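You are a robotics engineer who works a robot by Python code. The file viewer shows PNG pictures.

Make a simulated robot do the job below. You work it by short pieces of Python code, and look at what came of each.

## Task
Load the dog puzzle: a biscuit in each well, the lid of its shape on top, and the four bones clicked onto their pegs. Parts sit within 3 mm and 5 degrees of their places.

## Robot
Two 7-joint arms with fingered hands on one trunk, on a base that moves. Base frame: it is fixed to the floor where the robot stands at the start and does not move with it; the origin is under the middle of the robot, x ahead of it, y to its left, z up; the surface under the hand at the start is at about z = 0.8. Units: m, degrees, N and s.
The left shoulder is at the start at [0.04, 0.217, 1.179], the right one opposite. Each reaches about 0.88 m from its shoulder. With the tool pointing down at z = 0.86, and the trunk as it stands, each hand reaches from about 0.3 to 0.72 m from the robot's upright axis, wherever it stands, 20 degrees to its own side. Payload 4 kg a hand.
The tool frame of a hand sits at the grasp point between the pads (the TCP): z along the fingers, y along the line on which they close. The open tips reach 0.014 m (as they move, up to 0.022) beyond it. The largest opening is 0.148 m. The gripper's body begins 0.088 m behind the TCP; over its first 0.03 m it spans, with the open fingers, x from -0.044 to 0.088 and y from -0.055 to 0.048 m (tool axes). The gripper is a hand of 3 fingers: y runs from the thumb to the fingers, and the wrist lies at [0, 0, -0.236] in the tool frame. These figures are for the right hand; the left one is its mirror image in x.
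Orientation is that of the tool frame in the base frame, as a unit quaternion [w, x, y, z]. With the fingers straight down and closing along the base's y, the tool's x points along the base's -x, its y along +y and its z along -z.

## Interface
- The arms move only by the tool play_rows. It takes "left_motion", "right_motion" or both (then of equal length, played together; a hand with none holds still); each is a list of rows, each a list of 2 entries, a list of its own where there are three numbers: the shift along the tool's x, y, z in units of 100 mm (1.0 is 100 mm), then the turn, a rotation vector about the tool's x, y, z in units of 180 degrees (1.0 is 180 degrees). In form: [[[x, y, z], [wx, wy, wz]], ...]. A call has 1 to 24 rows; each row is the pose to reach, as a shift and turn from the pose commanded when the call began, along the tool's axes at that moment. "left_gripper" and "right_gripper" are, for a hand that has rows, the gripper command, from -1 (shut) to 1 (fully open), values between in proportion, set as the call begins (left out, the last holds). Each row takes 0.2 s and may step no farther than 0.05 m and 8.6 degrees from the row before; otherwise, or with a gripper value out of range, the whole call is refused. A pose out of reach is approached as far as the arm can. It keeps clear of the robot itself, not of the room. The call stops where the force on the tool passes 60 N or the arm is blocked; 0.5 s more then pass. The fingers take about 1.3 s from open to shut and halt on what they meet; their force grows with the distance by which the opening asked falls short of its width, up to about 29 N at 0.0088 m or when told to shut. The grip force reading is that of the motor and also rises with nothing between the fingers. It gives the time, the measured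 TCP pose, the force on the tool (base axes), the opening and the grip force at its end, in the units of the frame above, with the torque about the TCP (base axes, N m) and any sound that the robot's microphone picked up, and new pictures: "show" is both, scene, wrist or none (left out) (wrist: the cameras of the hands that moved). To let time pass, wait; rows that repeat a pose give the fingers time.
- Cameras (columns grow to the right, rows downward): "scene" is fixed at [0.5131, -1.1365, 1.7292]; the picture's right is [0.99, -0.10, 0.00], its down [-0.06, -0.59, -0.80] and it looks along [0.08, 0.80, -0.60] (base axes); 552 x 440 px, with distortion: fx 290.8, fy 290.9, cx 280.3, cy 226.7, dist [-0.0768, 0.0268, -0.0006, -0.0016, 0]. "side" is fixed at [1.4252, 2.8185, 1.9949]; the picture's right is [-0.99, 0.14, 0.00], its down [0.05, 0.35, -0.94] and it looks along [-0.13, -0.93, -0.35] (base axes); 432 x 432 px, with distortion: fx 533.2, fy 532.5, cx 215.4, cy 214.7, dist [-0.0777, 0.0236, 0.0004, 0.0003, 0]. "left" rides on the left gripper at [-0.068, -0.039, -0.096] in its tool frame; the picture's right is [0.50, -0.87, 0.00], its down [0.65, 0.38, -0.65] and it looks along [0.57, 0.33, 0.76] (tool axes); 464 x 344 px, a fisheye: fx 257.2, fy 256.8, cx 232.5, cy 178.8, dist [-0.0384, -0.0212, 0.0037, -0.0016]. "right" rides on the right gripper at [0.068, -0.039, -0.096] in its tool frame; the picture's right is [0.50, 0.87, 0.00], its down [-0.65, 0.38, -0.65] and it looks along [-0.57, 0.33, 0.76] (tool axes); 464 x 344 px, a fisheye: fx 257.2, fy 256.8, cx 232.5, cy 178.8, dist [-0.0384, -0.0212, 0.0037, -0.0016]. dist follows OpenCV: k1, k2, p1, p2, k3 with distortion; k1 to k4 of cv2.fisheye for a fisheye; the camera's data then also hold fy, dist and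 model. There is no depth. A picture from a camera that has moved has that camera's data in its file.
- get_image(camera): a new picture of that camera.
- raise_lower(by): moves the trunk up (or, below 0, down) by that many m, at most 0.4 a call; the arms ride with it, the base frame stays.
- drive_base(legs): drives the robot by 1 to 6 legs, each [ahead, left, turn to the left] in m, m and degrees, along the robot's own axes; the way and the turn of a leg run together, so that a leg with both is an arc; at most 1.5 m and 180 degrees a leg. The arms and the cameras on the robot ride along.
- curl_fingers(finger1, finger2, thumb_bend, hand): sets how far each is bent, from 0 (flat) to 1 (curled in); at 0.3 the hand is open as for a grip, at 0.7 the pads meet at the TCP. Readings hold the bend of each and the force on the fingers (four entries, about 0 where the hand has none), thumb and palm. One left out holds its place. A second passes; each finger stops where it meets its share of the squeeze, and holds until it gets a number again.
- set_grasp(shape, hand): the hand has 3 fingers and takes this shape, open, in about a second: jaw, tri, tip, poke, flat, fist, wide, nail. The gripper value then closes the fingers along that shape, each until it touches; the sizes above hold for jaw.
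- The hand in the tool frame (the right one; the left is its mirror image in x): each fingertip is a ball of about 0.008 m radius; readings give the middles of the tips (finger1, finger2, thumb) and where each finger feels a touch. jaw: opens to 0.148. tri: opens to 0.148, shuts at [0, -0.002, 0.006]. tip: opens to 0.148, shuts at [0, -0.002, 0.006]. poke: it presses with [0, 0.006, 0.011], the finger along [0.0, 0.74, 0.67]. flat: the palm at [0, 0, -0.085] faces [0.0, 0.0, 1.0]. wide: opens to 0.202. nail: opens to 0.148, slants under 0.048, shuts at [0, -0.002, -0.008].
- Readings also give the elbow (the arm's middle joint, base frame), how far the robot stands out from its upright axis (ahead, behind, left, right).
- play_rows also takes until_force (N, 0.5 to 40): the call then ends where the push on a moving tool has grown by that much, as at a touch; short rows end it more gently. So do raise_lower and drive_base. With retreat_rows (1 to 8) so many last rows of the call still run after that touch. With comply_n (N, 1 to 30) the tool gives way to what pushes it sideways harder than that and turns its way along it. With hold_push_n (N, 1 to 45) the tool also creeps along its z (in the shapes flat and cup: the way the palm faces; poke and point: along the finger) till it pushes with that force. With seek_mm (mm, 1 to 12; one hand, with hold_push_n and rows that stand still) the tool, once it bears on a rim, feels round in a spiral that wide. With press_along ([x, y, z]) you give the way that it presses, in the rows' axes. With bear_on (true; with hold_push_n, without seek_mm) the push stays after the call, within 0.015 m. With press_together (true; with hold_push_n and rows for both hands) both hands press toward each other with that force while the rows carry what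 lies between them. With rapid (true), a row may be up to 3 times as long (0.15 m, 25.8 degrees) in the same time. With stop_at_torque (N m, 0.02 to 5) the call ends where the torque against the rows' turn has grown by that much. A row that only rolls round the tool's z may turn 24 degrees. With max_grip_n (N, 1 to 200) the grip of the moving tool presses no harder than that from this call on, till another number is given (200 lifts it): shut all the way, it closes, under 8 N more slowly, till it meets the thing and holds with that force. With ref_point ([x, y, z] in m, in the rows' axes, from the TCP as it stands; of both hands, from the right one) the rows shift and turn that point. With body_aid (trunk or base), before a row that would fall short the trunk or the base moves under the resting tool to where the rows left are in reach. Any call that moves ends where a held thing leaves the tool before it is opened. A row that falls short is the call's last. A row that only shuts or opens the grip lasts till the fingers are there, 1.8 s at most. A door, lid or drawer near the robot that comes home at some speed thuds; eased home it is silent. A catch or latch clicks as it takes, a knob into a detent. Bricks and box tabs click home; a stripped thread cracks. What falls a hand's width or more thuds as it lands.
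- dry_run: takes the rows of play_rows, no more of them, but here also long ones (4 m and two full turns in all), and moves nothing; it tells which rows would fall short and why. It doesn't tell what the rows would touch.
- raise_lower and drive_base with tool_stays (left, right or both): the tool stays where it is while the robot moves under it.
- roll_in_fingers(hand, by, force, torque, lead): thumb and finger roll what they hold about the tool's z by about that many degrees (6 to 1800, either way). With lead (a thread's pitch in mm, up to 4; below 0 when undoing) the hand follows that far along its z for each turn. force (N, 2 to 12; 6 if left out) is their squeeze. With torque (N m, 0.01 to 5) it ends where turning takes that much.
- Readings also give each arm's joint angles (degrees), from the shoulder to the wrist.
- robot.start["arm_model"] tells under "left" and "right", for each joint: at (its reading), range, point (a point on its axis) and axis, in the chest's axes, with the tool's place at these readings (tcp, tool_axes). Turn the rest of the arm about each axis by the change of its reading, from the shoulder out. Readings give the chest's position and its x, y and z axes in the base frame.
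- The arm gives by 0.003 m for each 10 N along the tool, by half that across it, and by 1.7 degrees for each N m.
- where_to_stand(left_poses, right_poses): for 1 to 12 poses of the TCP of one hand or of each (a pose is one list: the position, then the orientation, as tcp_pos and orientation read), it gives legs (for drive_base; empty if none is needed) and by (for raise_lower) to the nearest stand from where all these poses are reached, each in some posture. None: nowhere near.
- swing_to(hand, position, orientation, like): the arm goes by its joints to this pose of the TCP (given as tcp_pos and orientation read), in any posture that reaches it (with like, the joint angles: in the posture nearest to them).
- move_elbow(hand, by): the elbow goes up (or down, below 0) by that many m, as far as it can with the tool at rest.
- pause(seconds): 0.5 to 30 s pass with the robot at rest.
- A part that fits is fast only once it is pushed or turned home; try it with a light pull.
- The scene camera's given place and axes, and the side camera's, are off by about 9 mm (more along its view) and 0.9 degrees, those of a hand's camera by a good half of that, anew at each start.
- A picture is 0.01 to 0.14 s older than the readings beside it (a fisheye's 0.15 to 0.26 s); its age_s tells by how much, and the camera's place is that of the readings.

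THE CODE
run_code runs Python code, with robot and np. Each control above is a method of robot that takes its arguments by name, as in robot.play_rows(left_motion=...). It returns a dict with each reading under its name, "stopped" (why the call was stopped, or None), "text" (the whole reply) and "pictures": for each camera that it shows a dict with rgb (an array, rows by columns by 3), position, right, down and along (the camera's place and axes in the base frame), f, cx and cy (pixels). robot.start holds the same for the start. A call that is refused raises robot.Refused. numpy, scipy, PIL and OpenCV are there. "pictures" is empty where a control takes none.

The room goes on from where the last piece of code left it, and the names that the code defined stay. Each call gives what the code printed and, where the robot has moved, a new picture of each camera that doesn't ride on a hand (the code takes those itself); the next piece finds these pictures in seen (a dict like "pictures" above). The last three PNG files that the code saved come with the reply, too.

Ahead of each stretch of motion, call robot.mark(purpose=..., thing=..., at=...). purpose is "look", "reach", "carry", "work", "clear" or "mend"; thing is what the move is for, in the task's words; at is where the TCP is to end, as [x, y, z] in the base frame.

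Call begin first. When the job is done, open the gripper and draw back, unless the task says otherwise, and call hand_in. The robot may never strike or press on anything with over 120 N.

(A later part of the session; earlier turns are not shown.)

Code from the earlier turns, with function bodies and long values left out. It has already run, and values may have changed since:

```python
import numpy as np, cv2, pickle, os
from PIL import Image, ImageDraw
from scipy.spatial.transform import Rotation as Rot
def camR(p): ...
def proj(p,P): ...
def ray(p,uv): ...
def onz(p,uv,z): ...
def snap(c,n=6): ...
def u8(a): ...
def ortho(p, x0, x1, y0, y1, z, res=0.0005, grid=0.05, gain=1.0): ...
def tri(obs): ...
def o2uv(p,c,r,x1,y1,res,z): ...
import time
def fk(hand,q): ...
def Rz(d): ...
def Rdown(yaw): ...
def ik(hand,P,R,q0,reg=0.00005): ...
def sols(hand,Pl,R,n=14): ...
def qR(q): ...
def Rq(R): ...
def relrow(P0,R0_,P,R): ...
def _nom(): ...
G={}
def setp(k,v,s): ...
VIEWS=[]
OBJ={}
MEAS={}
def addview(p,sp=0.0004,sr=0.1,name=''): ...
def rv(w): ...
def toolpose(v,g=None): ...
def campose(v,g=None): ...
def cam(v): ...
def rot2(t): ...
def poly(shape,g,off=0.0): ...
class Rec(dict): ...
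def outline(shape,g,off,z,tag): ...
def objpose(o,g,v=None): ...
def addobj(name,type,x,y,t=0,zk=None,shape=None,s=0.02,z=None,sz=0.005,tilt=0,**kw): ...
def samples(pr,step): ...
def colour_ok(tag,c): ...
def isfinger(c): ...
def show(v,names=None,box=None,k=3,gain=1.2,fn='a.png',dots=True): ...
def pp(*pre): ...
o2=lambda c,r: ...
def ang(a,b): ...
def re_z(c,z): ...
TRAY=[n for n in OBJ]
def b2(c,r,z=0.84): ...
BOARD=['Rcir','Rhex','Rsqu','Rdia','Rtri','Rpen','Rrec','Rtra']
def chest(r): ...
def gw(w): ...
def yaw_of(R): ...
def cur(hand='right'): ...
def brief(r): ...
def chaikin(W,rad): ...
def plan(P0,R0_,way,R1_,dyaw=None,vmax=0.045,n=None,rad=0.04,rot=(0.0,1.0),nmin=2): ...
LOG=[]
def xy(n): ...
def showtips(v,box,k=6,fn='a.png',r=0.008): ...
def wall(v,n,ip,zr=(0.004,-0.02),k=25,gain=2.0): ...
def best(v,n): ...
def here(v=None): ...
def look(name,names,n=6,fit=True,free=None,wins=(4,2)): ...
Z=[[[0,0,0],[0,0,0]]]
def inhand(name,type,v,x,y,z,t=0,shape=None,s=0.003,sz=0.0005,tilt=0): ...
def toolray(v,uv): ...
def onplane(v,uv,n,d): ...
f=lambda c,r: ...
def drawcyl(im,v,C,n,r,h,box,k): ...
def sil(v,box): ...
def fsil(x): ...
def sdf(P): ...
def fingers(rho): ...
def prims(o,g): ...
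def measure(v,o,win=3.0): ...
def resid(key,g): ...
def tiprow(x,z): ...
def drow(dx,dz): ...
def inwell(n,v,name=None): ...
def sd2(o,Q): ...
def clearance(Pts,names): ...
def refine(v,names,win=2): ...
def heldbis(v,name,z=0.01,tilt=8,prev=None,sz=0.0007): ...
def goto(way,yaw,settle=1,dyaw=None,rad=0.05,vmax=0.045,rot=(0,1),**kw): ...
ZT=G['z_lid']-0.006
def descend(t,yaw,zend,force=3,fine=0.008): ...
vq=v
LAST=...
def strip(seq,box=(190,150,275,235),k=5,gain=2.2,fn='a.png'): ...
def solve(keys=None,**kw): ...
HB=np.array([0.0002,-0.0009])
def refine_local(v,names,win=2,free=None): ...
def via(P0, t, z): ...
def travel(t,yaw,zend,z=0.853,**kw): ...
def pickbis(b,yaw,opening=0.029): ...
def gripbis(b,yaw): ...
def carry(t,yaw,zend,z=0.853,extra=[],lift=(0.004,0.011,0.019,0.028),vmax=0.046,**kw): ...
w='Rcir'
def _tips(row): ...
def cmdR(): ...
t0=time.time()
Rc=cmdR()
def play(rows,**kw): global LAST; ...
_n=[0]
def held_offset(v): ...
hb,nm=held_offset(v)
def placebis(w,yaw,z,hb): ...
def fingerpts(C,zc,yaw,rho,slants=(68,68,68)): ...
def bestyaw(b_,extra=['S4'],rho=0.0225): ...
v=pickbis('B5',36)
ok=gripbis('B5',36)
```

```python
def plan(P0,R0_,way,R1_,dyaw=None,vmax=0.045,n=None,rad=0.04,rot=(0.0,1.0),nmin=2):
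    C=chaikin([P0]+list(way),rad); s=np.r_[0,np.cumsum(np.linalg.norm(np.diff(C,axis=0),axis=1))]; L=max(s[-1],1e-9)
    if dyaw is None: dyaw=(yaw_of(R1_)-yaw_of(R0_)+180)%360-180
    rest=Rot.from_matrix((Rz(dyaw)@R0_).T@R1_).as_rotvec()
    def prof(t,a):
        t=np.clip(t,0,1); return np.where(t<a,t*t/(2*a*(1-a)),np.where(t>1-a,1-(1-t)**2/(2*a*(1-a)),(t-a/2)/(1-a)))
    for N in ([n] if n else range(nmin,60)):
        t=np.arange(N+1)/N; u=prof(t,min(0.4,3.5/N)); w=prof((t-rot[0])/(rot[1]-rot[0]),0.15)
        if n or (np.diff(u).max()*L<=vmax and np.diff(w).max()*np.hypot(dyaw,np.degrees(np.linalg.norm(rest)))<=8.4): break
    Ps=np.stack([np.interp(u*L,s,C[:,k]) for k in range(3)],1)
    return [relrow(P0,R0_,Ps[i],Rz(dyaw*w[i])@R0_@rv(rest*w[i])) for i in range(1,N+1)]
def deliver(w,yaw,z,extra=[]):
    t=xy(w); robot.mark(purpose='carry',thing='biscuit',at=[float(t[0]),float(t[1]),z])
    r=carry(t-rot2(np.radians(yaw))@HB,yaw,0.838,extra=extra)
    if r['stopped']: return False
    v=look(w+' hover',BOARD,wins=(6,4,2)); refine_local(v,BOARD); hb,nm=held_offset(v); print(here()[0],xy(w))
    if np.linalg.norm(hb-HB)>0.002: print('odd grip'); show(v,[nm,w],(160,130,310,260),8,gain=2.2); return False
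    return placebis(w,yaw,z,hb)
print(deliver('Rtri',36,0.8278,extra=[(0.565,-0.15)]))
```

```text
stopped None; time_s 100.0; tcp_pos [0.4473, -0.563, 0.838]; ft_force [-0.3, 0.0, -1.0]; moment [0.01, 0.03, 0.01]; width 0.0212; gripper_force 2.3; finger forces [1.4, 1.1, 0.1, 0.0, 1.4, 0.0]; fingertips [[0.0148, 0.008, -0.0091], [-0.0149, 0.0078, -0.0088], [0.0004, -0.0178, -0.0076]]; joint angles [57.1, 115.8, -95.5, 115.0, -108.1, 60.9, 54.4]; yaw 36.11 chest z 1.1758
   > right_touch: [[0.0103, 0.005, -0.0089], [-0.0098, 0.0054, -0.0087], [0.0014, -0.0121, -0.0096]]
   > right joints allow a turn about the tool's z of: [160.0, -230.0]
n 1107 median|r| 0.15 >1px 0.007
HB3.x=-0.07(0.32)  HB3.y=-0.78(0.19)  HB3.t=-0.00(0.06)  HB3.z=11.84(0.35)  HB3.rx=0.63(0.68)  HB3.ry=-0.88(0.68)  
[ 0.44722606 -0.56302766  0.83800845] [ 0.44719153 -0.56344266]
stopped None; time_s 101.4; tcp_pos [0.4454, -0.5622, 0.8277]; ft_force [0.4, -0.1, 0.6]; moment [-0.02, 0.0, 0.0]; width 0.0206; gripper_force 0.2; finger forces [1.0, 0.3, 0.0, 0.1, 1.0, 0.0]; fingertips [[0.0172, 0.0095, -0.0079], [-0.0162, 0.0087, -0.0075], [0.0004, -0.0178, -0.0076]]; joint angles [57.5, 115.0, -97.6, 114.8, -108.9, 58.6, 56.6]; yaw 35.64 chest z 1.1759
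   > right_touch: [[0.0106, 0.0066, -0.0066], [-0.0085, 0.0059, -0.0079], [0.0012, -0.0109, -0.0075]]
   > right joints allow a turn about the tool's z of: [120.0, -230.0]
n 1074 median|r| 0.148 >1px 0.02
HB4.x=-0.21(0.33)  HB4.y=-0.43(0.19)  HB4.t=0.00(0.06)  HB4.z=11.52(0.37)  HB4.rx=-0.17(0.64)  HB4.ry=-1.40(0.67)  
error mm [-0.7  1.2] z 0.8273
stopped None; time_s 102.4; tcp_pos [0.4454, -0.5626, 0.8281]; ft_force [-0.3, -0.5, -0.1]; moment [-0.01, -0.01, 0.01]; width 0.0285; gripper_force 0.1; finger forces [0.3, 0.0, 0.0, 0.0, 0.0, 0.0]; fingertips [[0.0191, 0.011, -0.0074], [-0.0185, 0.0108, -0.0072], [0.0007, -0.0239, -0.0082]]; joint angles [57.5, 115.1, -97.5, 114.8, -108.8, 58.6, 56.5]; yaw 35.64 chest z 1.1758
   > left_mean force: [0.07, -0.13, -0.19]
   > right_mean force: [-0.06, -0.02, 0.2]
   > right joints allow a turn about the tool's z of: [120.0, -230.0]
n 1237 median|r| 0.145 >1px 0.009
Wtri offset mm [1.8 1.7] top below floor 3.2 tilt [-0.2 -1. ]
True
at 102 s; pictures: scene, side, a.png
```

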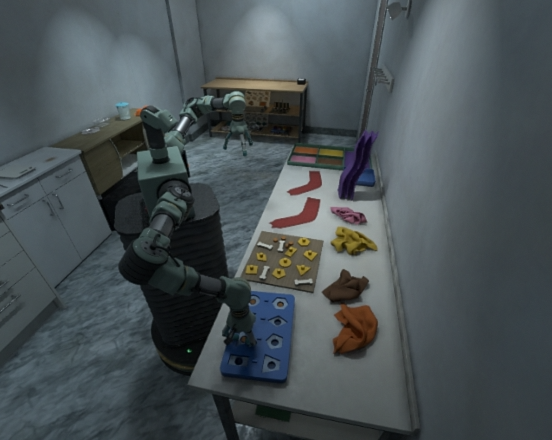

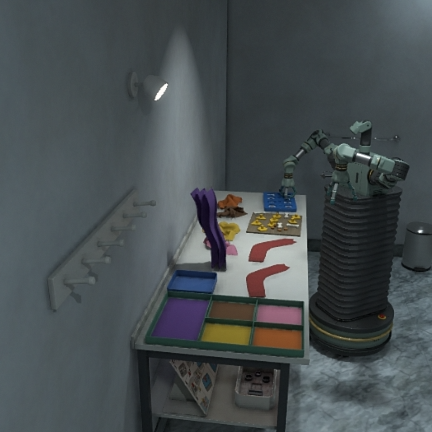

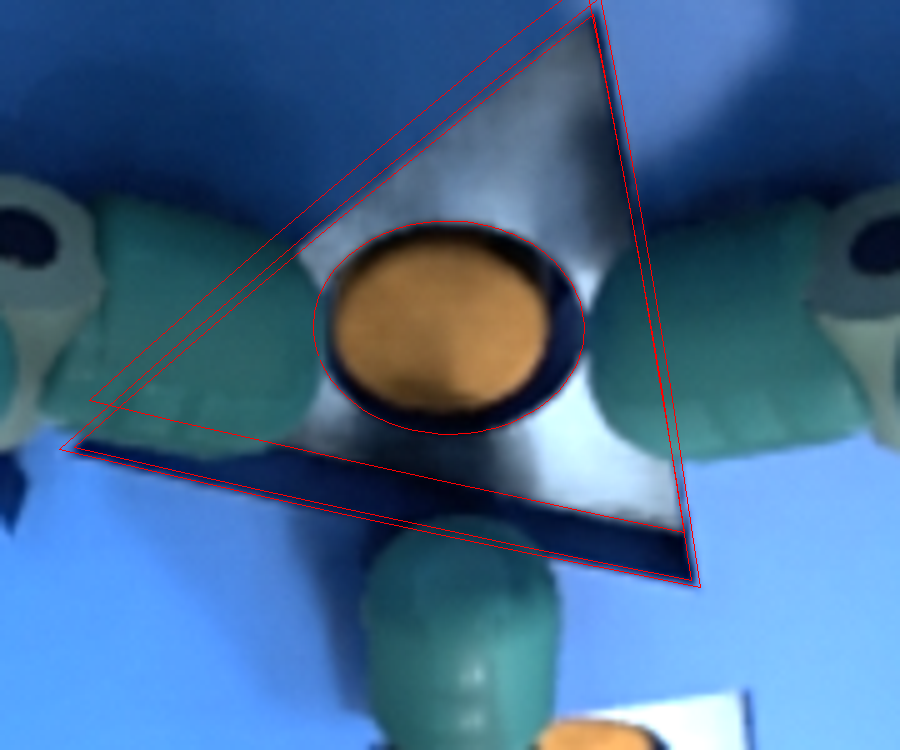

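```python
def layout(items,x0=0.54,x1=0.74,y0=-0.16,y1=0.05,res=0.0002,fn='a.png',extra=['S4']):
    xs=np.arange(x1,x0,-res); ys=np.arange(y1,y0,-res); Xg,Yg=np.meshgrid(xs,ys,indexing='ij'); Q=np.stack([Xg.ravel(),Yg.ravel()],1)
    im=np.full((len(Q),3),90,np.uint8)
    for n in TRAY+extra:
        for i,(d,z) in enumerate(sd2(OBJ[n],Q)): im[d<0]={'bis':(200,120,50),'lid':(230,200,40) if i==0 else (150,120,0),'bone':(240,240,240)}[OBJ[n]['type']]
    I=Image.fromarray(im.reshape(Xg.shape+(3,))); d=ImageDraw.Draw(I); g=lambda P:((y1-P[1])/res,(x1-P[0])/res)
    for n in TRAY+extra: d.text(g(xy(n)),n,fill=(255,0,0))
    for Pts,col in items:
        for P in Pts:
            if P[2]-ZT<0.022:
                c=g(P); r_=np.sqrt(max(0.0095**2-max(P[2]-ZT-0.011,0)**2,1e-8))/res; d.ellipse([c[0]-r_,c[1]-r_,c[0]+r_,c[1]+r_],outline=col)
    I.save(fn)
for b_ in ('B3','B2','B1'): bestyaw(b_,rho=0.021)
layout([(fingerpts(xy('B3'),ZT+0.0075,132,0.0215),(0,255,255)),(fingerpts(xy('B2'),ZT+0.0075,20,0.0215),(0,255,0))])
```

```text
B3 [ 0.597 -0.033] -1.5 132 []
B2 [ 0.638 -0.022] -2.0 20 []
B1 [ 0.67  -0.063] -5.7 108 []
at 102 s; pictures: a.png
```

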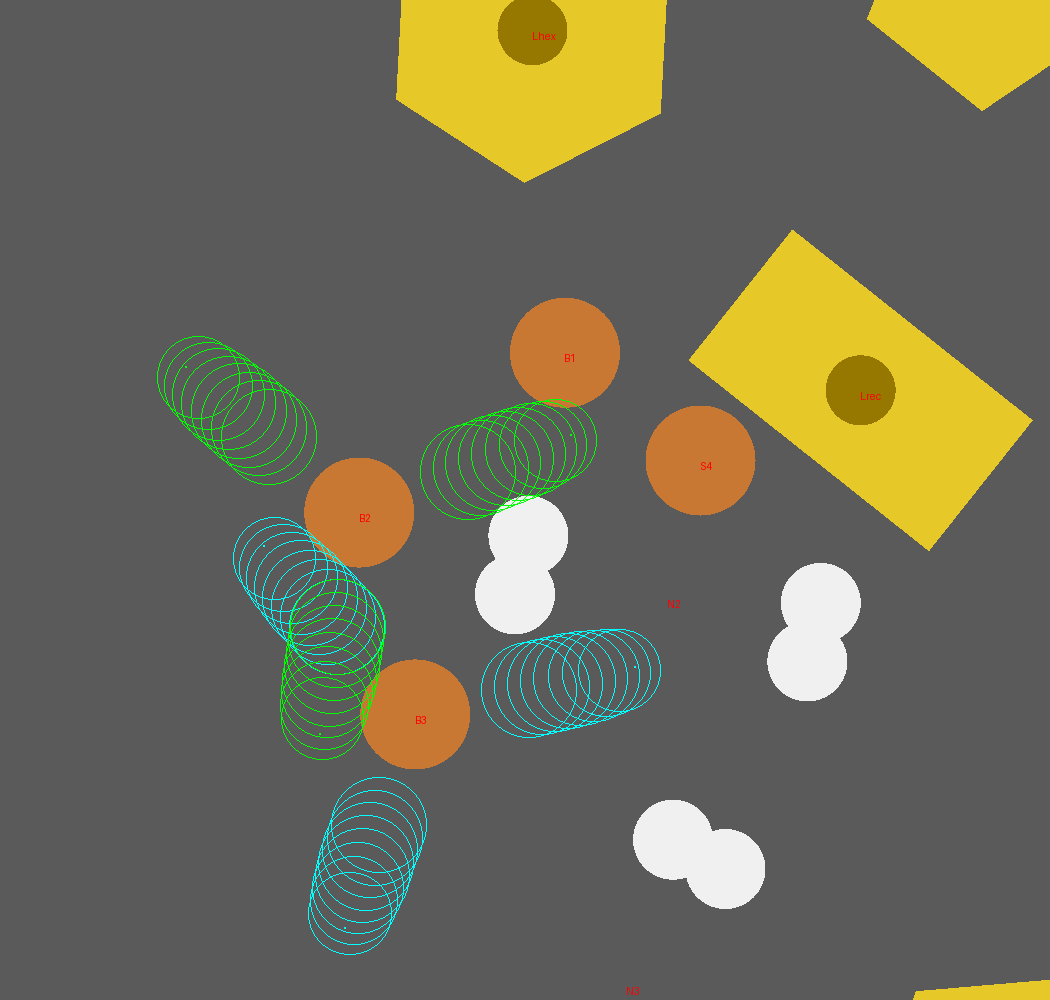

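```python
def bestgrip(b_,extra=['S4'],rho=0.0225,yaws=np.arange(0,120,3)):
    best_=(-1,)
    oth=[n for n in TRAY+extra if n!=b_ and np.linalg.norm(xy(n)-xy(b_))<0.11]
    for y in yaws:
        for dx in np.arange(-0.003,0.0031,0.001):
            for dy in np.arange(-0.003,0.0031,0.001):
                d=np.array([dx,dy]); own=min(np.linalg.norm(d+rho*np.array([np.cos(np.radians(a+y)),np.sin(np.radians(a+y))]))-0.0178 for a in(30,150,270))
                c=clearance(fingerpts(xy(b_)+d,ZT+0.0075,y,rho),oth)+0.0005
                sc=min(c,own-0.001)-0.05*np.linalg.norm(d)
                if sc>best_[0]: best_=(sc,int(y),d,c,own)
    print(b_,best_); return best_[1],best_[2]
y3,d3=bestgrip('B3')
def gripbis(b,yaw,d=None):
    t=xy(b)-rot2(np.radians(yaw))@HB if d is None else xy(b)+d
    r=descend(t,yaw,0.806)
    look(b+' touch',[n for n in TRAY if n!=b],wins=(6,4,2)); z=here()[0][2]; print('touch z',z,'xy error',((here()[0][:2]-t)*1000).round(1))
    if z>0.8115: print('TOO HIGH'); return False
    r=play(Z*2,right_gripper=gw(0.0205),hold_push_n=3)
    TRAY.remove(b)
    v=look(b+' grip',TRAY,wins=(6,4,2)); print(here()[0])
    return min(np.array(r['right_finger forces'])[[0,1,4]])>0.5
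v=pickbis('B3',y3)
show(v,TRAY,gain=1.4)
```

```text
B3 (np.float64(0.0014430964241089923), 12, array([-0.003,  0.001]), np.float64(0.0016012103071174114), np.float64(0.0032752290546646523))
stopped None; time_s 107.1; tcp_pos [0.5966, -0.0342, 0.8383]; ft_force [-0.6, -0.8, 0.2]; moment [0.02, 0.02, -0.01]; width 0.0284; gripper_force 0.0; finger forces [0.0, 0.0, 0.1, 0.1, 0.0, 0.1]; fingertips [[0.0186, 0.0124, -0.0088], [-0.0185, 0.0108, -0.0072], [0.0007, -0.0239, -0.0082]]; joint angles [68.5, 33.5, -79.4, 108.9, -145.6, 114.9, 130.8]; yaw 12.06 chest z 1.1757
   > right joints allow a turn about the tool's z of: [50.0, -330.0]
n 793 median|r| 0.185 >1px 0.004
[ 0.59695863 -0.03216557  0.83780771] [ 0.59720993 -0.03296487]
at 107 s; pictures: scene, side, a.png
```

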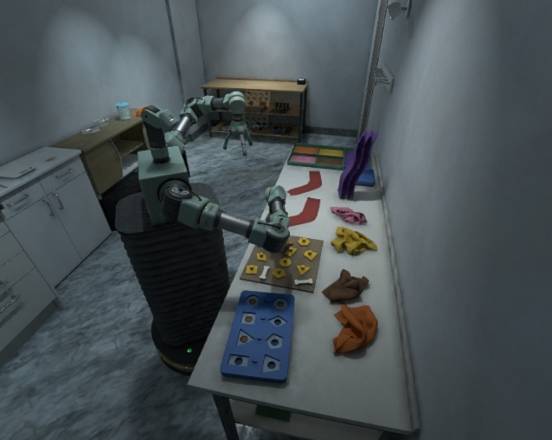

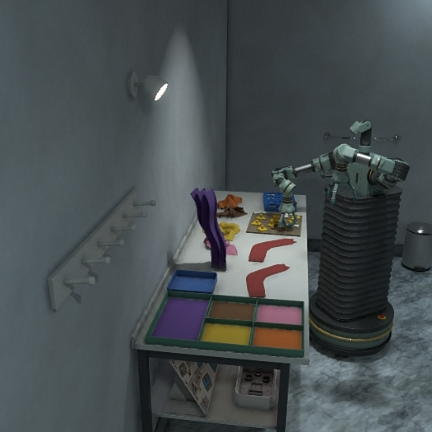

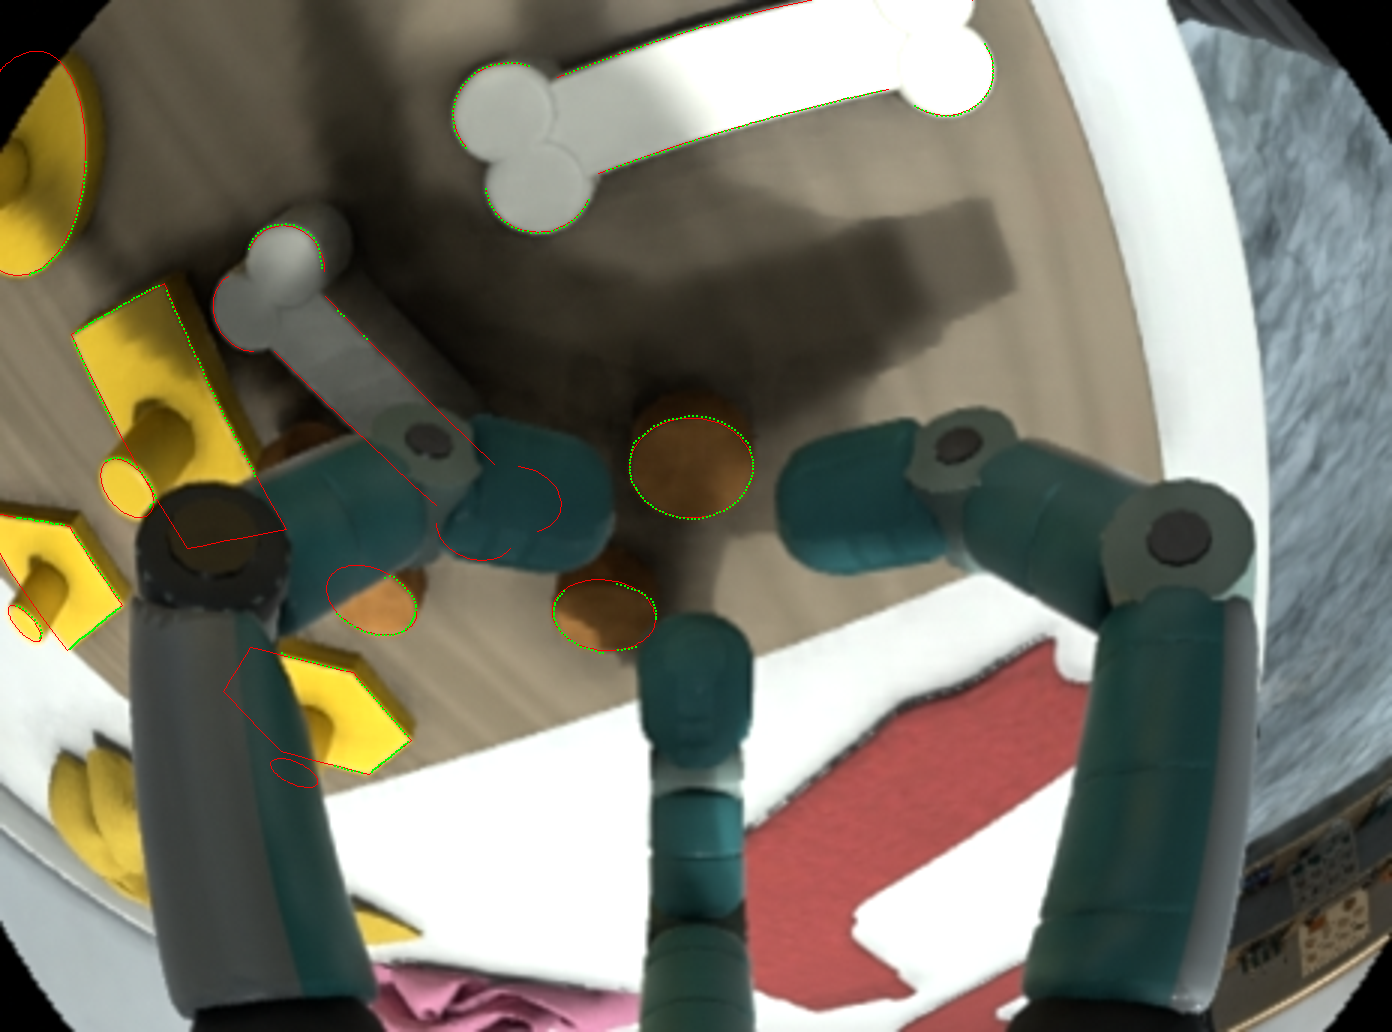

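```python
ok=gripbis('B3',12,np.array([-0.0026,0.0008])); print(ok)
strip([vq['p']['rgb'],VIEWS[-1]['p']['rgb']],k=6)
show(VIEWS[-1],TRAY,gain=1.5,fn='b.png')
```

```text
stopped stopped in row 9 (right hand): the force on the tool changed by as much as was asked; the commanded pose now lies on the row's line, as far along as the tool got; time_s 109.5; tcp_pos [0.594, -0.0319, 0.8098]; ft_force [0.3, -0.3, 3.6]; moment [-0.03, 0.0, 0.01]; width 0.0284; gripper_force 0.0; finger forces [0.5, 0.7, 0.0, 0.0, 1.2, 0.0]; fingertips [[0.0193, 0.0106, -0.0078], [-0.0185, 0.0108, -0.0072], [0.0001, -0.0217, -0.0084]]; joint angles [65.4, 33.1, -80.2, 107.5, -147.6, 112.2, 131.4]; yaw 12.17 chest z 1.1757
   > right_touch: [[0.0169, 0.007, -0.0005], [-0.0158, 0.0085, 0.0008], [-0.0003, -0.0221, 0.0]]
   > right joints allow a turn about the tool's z of: [50.0, -330.0]
   > stopped in row 9 (right hand): the force on the tool changed by as much as was asked; the commanded pose now lies on the row's line, as far along as the tool got
n 586 median|r| 0.195 >1px 0.015
touch z 0.8093799171754743 xy error [-0.5 -0.9]
stopped None; time_s 111.3; tcp_pos [0.5949, -0.0327, 0.8066]; ft_force [-0.9, -0.3, 3.1]; moment [-0.03, 0.0, -0.02]; width 0.0229; gripper_force 7.6; finger forces [3.7, 2.8, 0.1, 0.1, 5.3, 0.1]; fingertips [[0.0152, 0.0093, -0.0104], [-0.0147, 0.0083, -0.0101], [0.0, -0.0183, -0.0102]]; joint angles [65.5, 32.8, -80.6, 107.1, -147.8, 112.4, 131.3]; yaw 12.06 chest z 1.1757
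   > left_mean force: [0.44, -0.07, -0.16]
   > right_mean force: [-0.15, 0.02, 3.81]
   > right_touch: [[0.0108, 0.0042, -0.0101], [-0.0092, 0.0052, -0.0099], [-0.0001, -0.013, -0.0077]]
   > right joints allow a turn about the tool's z of: [50.0, -330.0]
n 601 median|r| 0.223 >1px 0.023
[ 0.59419934 -0.03335773  0.80736484]
True
at 111 s; pictures: scene, side, a.png, b.png
```

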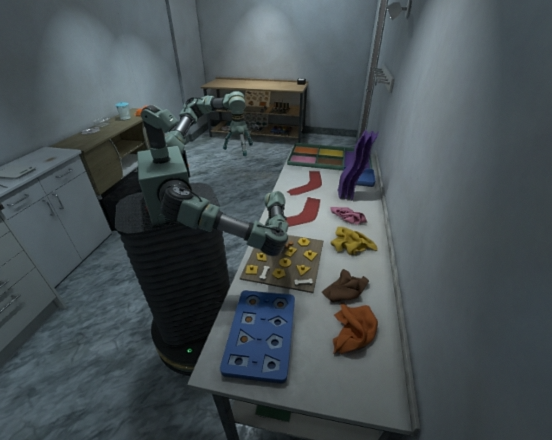

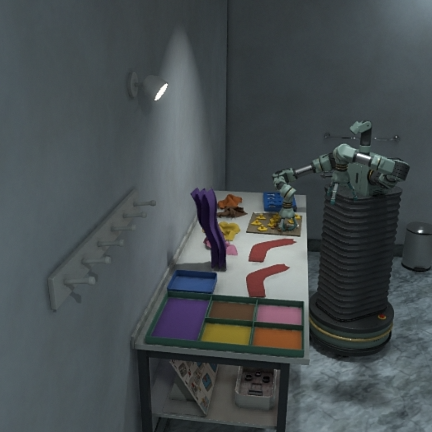

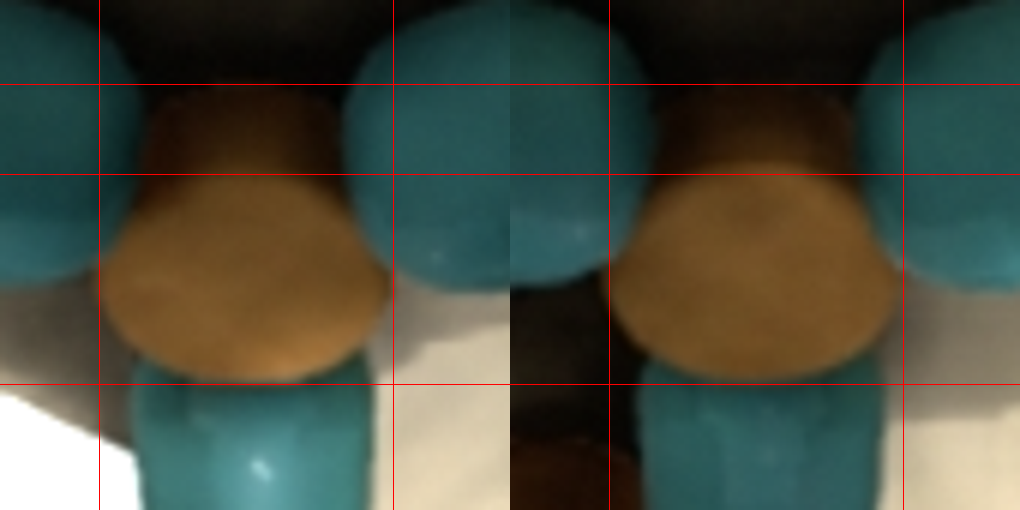

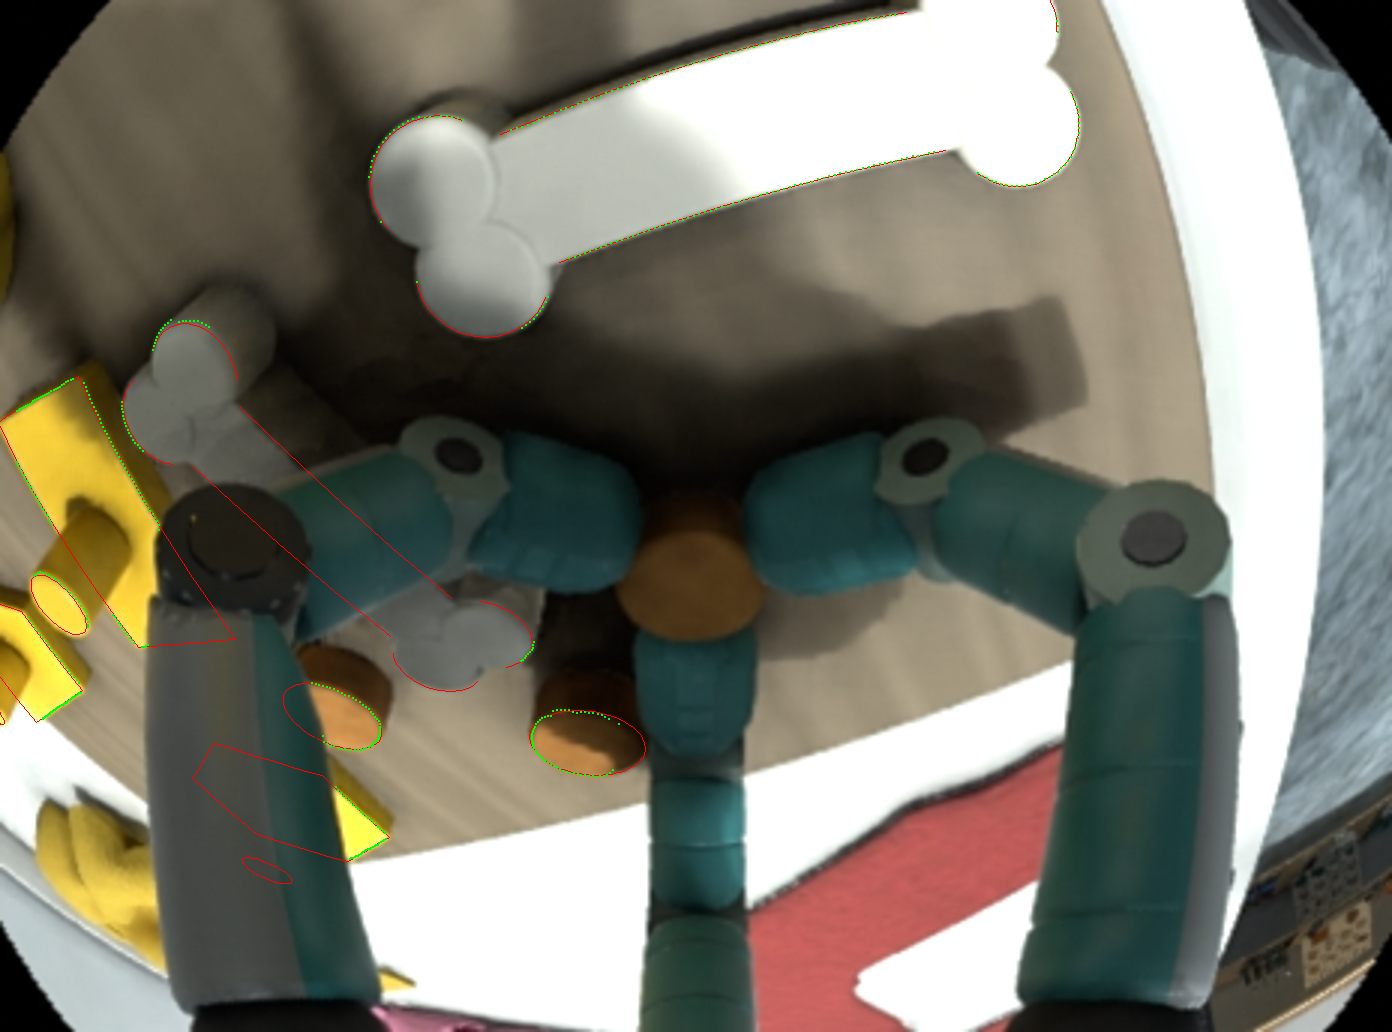

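```python
print(deliver('Rrec',18,0.8285))
```

```text
stopped None; time_s 116.9; tcp_pos [0.4303, -0.6436, 0.8377]; ft_force [-0.1, 0.1, 0.7]; moment [-0.01, -0.03, 0.02]; width 0.0226; gripper_force 7.2; finger forces [3.5, 2.6, 0.0, 0.1, 3.3, 0.1]; fingertips [[0.0148, 0.0082, -0.0108], [-0.0147, 0.0083, -0.0101], [0.0, -0.0183, -0.0102]]; joint angles [55.8, 117.2, -99.1, 100.2, -94.0, 57.0, 52.1]; yaw 17.95 chest z 1.1777
   > right_touch: [[0.01, 0.0037, -0.0097], [-0.0087, 0.0053, -0.0103], [0.0013, -0.0122, -0.0102]]
   > right joints allow a turn about the tool's z of: [120.0, -220.0]
n 1108 median|r| 0.131 >1px 0.007
HB5.x=0.86(0.34)  HB5.y=-0.83(0.20)  HB5.t=-0.00(0.06)  HB5.z=12.23(0.36)  HB5.rx=0.28(0.81)  HB5.ry=-0.77(0.71)  
[ 0.43128157 -0.64316188  0.836667  ] [ 0.43074517 -0.64334774]
stopped None; time_s 118.0; tcp_pos [0.4291, -0.6421, 0.8294]; ft_force [0.3, 1.1, -0.2]; moment [0.01, 0.01, -0.03]; width 0.0226; gripper_force 6.8; finger forces [3.2, 2.3, 0.0, 0.0, 3.1, 0.0]; fingertips [[0.0148, 0.0082, -0.0108], [-0.0147, 0.0083, -0.0101], [-0.0001, -0.0189, -0.0096]]; joint angles [56.4, 116.8, -100.9, 100.2, -93.9, 55.0, 53.0]; yaw 17.95 chest z 1.1777
   > right_touch: [[0.0095, 0.0043, -0.0103], [-0.0087, 0.0056, -0.0096], [0.0011, -0.0131, -0.0099]]
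   > right joints allow a turn about the tool's z of: [120.0, -220.0]
n 1027 median|r| 0.145 >1px 0.008
HB6.x=0.96(0.37)  HB6.y=-0.80(0.23)  HB6.t=-0.00(0.06)  HB6.z=12.16(0.40)  HB6.rx=0.76(0.78)  HB6.ry=-0.97(0.77)  
error mm [-0.3  2.1] z 0.8292
False
at 118 s; pictures: scene, side, a.png
```

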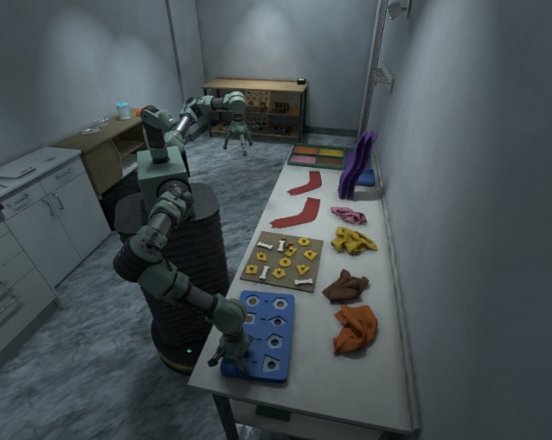

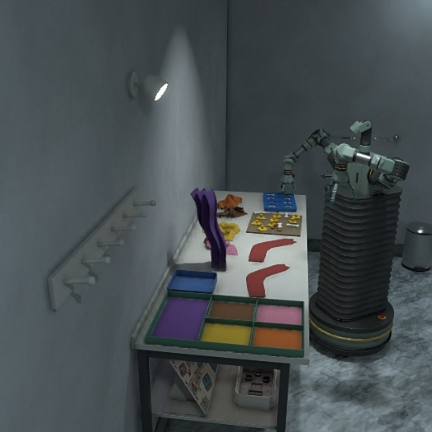

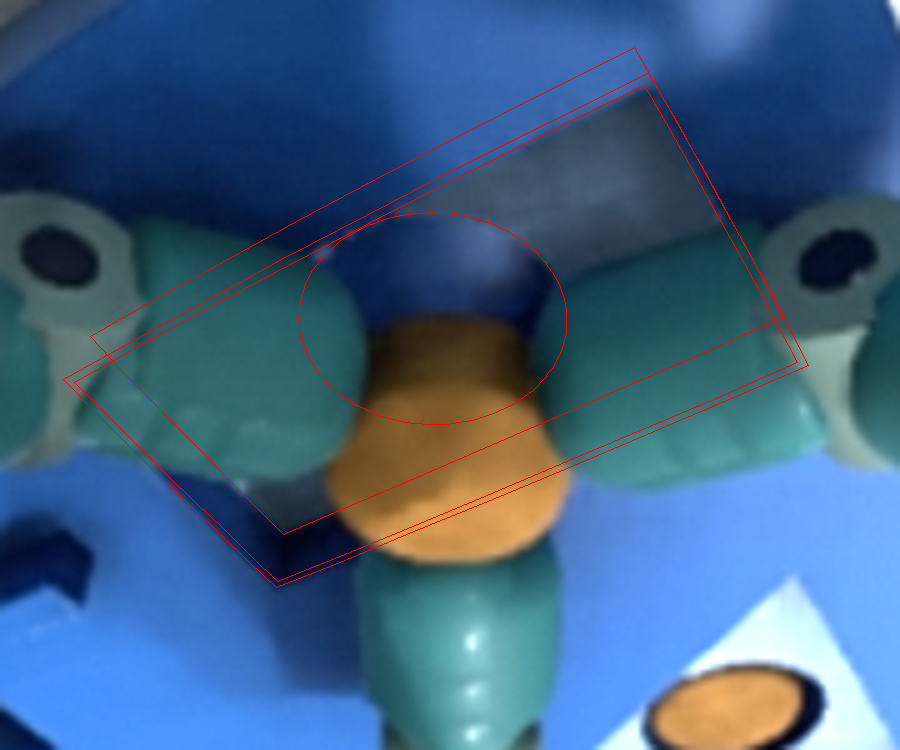

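```python
def placebis(w,yaw,z,hb,prof=[(0.6,0.3),(1,0.7),(1,0.95),(1,1),(1,1)]):
    for attempt in range(3):
        P0,Rr=here(); t=xy(w)-rot2(np.radians(yaw))@hb
        R1_=Rdown(yaw) if attempt==0 and len(prof)>3 else Rr
        rows=[relrow(P0,Rr,np.r_[P0[:2]+(t-P0[:2])*u,P0[2]+(z-P0[2])*s],R1_) for u,s in prof]
        r=play(rows)
        v=look(w+' low',BOARD,wins=(4,2)); P0,Rr=here(); hb,nm=held_offset(v)
        e=(P0[:2]+rot2(np.radians(yaw_of(Rr)))@hb-xy(w))*1000; print('error mm',e.round(1),'z',P0[2].round(4))
        if r['stopped'] is not None: break
        if np.linalg.norm(e)<1.4:
            robot.mark(purpose='clear',thing='biscuit',at=[float(t[0]),float(t[1]),z])
            r=play(Z,right_gripper=gw(0.029))
            v=look(w+' released',BOARD,wins=(4,2)); inwell(w,v)
            show(VIEWS[-1],[w],(140,100,320,250),5,gain=2.4,dots=False); return True
        prof=[(1,1),(1,1)]
    show(VIEWS[-1],[w],(140,100,320,250),5,gain=2.4,dots=False); return False
print(placebis('Rrec',18,0.8288,np.array([G['HB6.x'],G['HB6.y']]),[(1,1),(1,1)]))
```

```text
stopped None; time_s 118.6; tcp_pos [0.4298, -0.6442, 0.828]; ft_force [0.6, -0.2, -0.2]; moment [-0.02, 0.02, 0.02]; width 0.0224; gripper_force 6.2; finger forces [2.4, 2.1, 0.0, 0.0, 2.4, 0.0]; fingertips [[0.0146, 0.0078, -0.0105], [-0.0147, 0.0073, -0.0104], [-0.0001, -0.0189, -0.0096]]; joint angles [56.5, 116.7, -101.0, 99.8, -93.7, 54.9, 52.7]; yaw 17.83 chest z 1.1777
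   > right_touch: [[0.0096, 0.0036, -0.01], [-0.009, 0.0031, -0.0101], [0.0005, -0.0126, -0.0089]]
   > right joints allow a turn about the tool's z of: [120.0, -220.0]
n 1033 median|r| 0.144 >1px 0.008
HB7.x=0.81(0.35)  HB7.y=-1.48(0.21)  HB7.t=-0.00(0.06)  HB7.z=12.18(0.38)  HB7.rx=2.57(0.82)  HB7.ry=-0.83(0.78)  
error mm [0.1 0.4] z 0.8285
stopped None; time_s 119.9; tcp_pos [0.4298, -0.6447, 0.8284]; ft_force [-0.4, -0.8, 0.2]; moment [0.03, 0.02, 0.01]; width 0.0286; gripper_force 0.2; finger forces [0.0, 0.1, 0.0, 0.1, 0.0, 0.0]; fingertips [[0.0198, 0.0108, -0.0082], [-0.0192, 0.0111, -0.0085], [-0.0002, -0.0215, -0.0083]]; joint angles [56.5, 116.8, -101.0, 99.7, -93.6, 55.0, 52.5]; yaw 17.83 chest z 1.1777
   > left_mean force: [-0.02, -0.07, 0.18]
   > right_mean force: [0.01, 0.08, 0.15]
   > right joints allow a turn about the tool's z of: [120.0, -220.0]
n 1207 median|r| 0.152 >1px 0.009
Wrec offset mm [2.  1.8] top below floor 2.8 tilt [-0.6  0.8]
True
at 120 s; pictures: scene, side, a.png
```

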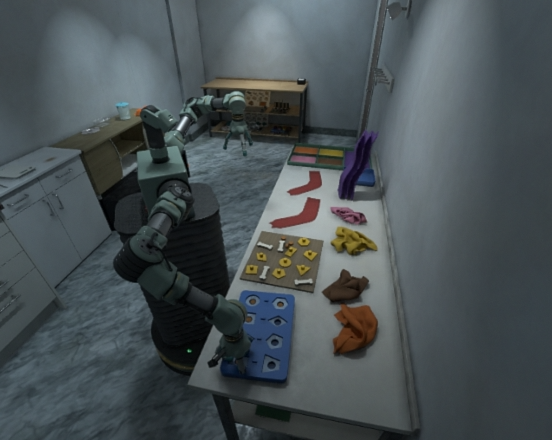

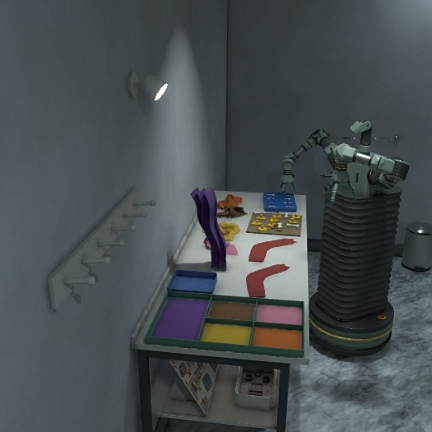

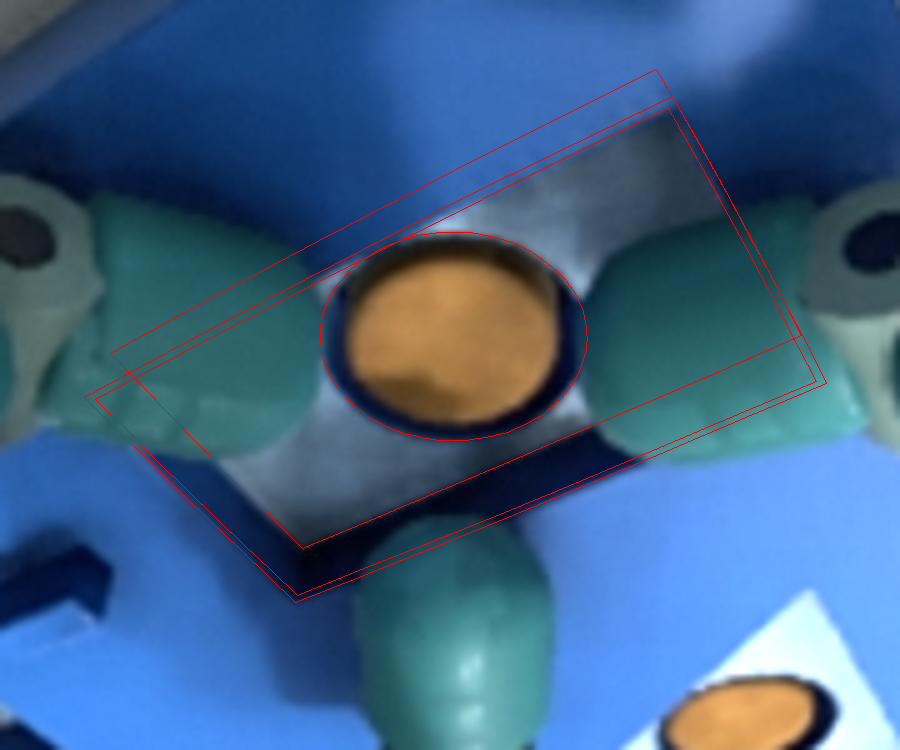

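```python
names=[x['name'] for x in VIEWS]
start={'Wsqu':names.index('after fix'),'Whex':names.index('hex released'),'Wcir':names.index('Rcir released'),'Wtri':names.index('Rtri released'),'Wrec':names.index('Rrec released')}
def wells_check():
    for nm,i0 in start.items():
        if nm not in OBJ: inwell('R'+nm[1:],VIEWS[i0])
        for vv in VIEWS[i0:]:
            if any(k[0]==vv['id'] and k[1] in BOARD for k in MEAS):
                if measure(vv,OBJ[nm],2.5)<15: MEAS.pop((vv['id'],nm),None)
        ks=[k for k in MEAS if k[1]==nm]
        solve(ks,free=lambda u:u.startswith(nm),verbose=False)
        print(nm,len(ks),'offset',((xy(nm)-xy('R'+nm[1:]))*1000).round(1),'depth',round((G['z_board']-G['rec_d']-G[nm+'.z'])*1000,1),'tilt',np.degrees([G[nm+'.rx'],G[nm+'.ry']]).round(1))
    for k in [k for k in MEAS if k[1][0]=='W']: MEAS.pop(k)
wells_check()
y2,d2=bestgrip('B2'); y1,d1=bestgrip('B1')
```

```text
Wsqu 14 offset [0.1 0.3] depth 2.0 tilt [-0.7 -0.8]
Whex offset mm [-0.9 -0.2] top below floor 4.1 tilt [-3.  -2.9]
Whex 2 offset [-0.8 -1.1] depth 2.5 tilt [-5.3 -6.3]
Wcir 4 offset [0.7 0.4] depth 1.3 tilt [-3.4  0.1]
Wtri 5 offset [1.4 0.7] depth 1.9 tilt [-0.4  0. ]
Wrec 1 offset [2.  1.8] depth 2.8 tilt [-0.6  0.8]
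B2 (np.float64(0.0026696546101229878), 60, array([0.   , 0.002]), np.float64(0.003095440470067779), np.float64(0.0037696546101229876))
B1 (np.float64(-0.004821440370164682), 3, array([0.003, 0.003]), np.float64(-0.004609308335808717), np.float64(0.00211231696465607))
at 120 s; pictures: none, as the robot has not moved
```

```python
def inwell(n,v,name=None):
    name=name or 'W'+n[1:]
    if name not in OBJ: addobj(name,'bis',*xy(n),0,None,s=0.002,z=G['z_board']-G['rec_d']-0.002,sz=0.0004,tilt=10)
    for win in (5,3,2):
        if measure(v,OBJ[name],win): solve([k for k in MEAS if k[1]==name],free=lambda u:u.startswith(name),verbose=False)
    print(name,'offset mm',((xy(name)-xy(n))*1000).round(1),'top below floor',round((G['z_board']-G['rec_d']-G[name+'.z'])*1000,1),'tilt',np.degrees([G[name+'.rx'],G[name+'.ry']]).round(1))
    start.setdefault(name,v['id']); MEAS.pop((v['id'],name),None)
v=pickbis('B2',60)
show(v,TRAY,gain=1.4,fn='b.png')
ok=gripbis('B2',60,np.array([0,0.0015])); print(ok)
strip([vq['p']['rgb'],VIEWS[-1]['p']['rgb']],k=6)
```

```text
stopped None; time_s 124.9; tcp_pos [0.6362, -0.0215, 0.8372]; ft_force [0.4, 0.0, -1.5]; moment [0.0, 0.01, 0.02]; width 0.0287; gripper_force 0.0; finger forces [0.0, 0.1, 0.1, 0.1, 0.0, 0.0]; fingertips [[0.0198, 0.0108, -0.0082], [-0.0193, 0.011, -0.0081], [-0.0002, -0.0215, -0.0083]]; joint angles [69.9, 30.8, -79.3, 98.9, -144.6, 113.3, 76.8]; yaw 60.00 chest z 1.1794
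   > right joints allow a turn about the tool's z of: [110.0, -270.0]
n 799 median|r| 0.157 >1px 0.018
[ 0.63600182 -0.02045307  0.83742171] [ 0.63759813 -0.02170548]
stopped stopped in row 9 (right hand): the force on the tool changed by as much as was asked; the commanded pose now lies on the row's line, as far along as the tool got; time_s 127.4; tcp_pos [0.6389, -0.0239, 0.8092]; ft_force [0.7, 0.1, 1.3]; moment [-0.03, -0.02, 0.0]; width 0.0288; gripper_force 0.1; finger forces [0.6, 0.0, 0.1, 0.1, 1.2, 0.0]; fingertips [[0.0198, 0.0108, -0.0082], [-0.0193, 0.011, -0.0081], [0.001, -0.0225, -0.0079]]; joint angles [66.8, 30.4, -79.4, 96.7, -145.7, 109.9, 76.8]; yaw 60.00 chest z 1.1794
   > right_touch: [[0.0177, 0.0092, 0.0007], -, [0.0003, -0.0221, -0.0007]]
   > right joints allow a turn about the tool's z of: [110.0, -270.0]
   > stopped in row 9 (right hand): the force on the tool changed by as much as was asked; the commanded pose now lies on the row's line, as far along as the tool got
n 673 median|r| 0.155 >1px 0.028
touch z 0.8089823827420193 xy error [ 1.3 -1.9]
stopped None; time_s 129.2; tcp_pos [0.6385, -0.0221, 0.809]; ft_force [-0.2, -0.3, 3.8]; moment [-0.01, 0.01, 0.0]; width 0.0225; gripper_force 7.1; finger forces [4.2, 3.1, 0.0, 0.0, 4.0, 0.1]; fingertips [[0.0149, 0.0078, -0.0098], [-0.015, 0.008, -0.0099], [-0.0004, -0.0173, -0.0105]]; joint angles [66.6, 30.4, -79.4, 96.7, -145.8, 109.7, 76.8]; yaw 60.00 chest z 1.1794
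   > left_mean force: [0.34, -0.04, -0.1]
   > right_mean force: [-0.36, 0.12, 3.83]
   > right_touch: [[0.011, 0.0057, -0.0079], [-0.0097, 0.0049, -0.0105], [-0.0009, -0.0126, -0.0091]]
   > right joints allow a turn about the tool's z of: [110.0, -270.0]
n 631 median|r| 0.168 >1px 0.025
[ 0.63824493 -0.02188158  0.80753569]
True
at 129 s; pictures: scene, side, b.png, a.png
```

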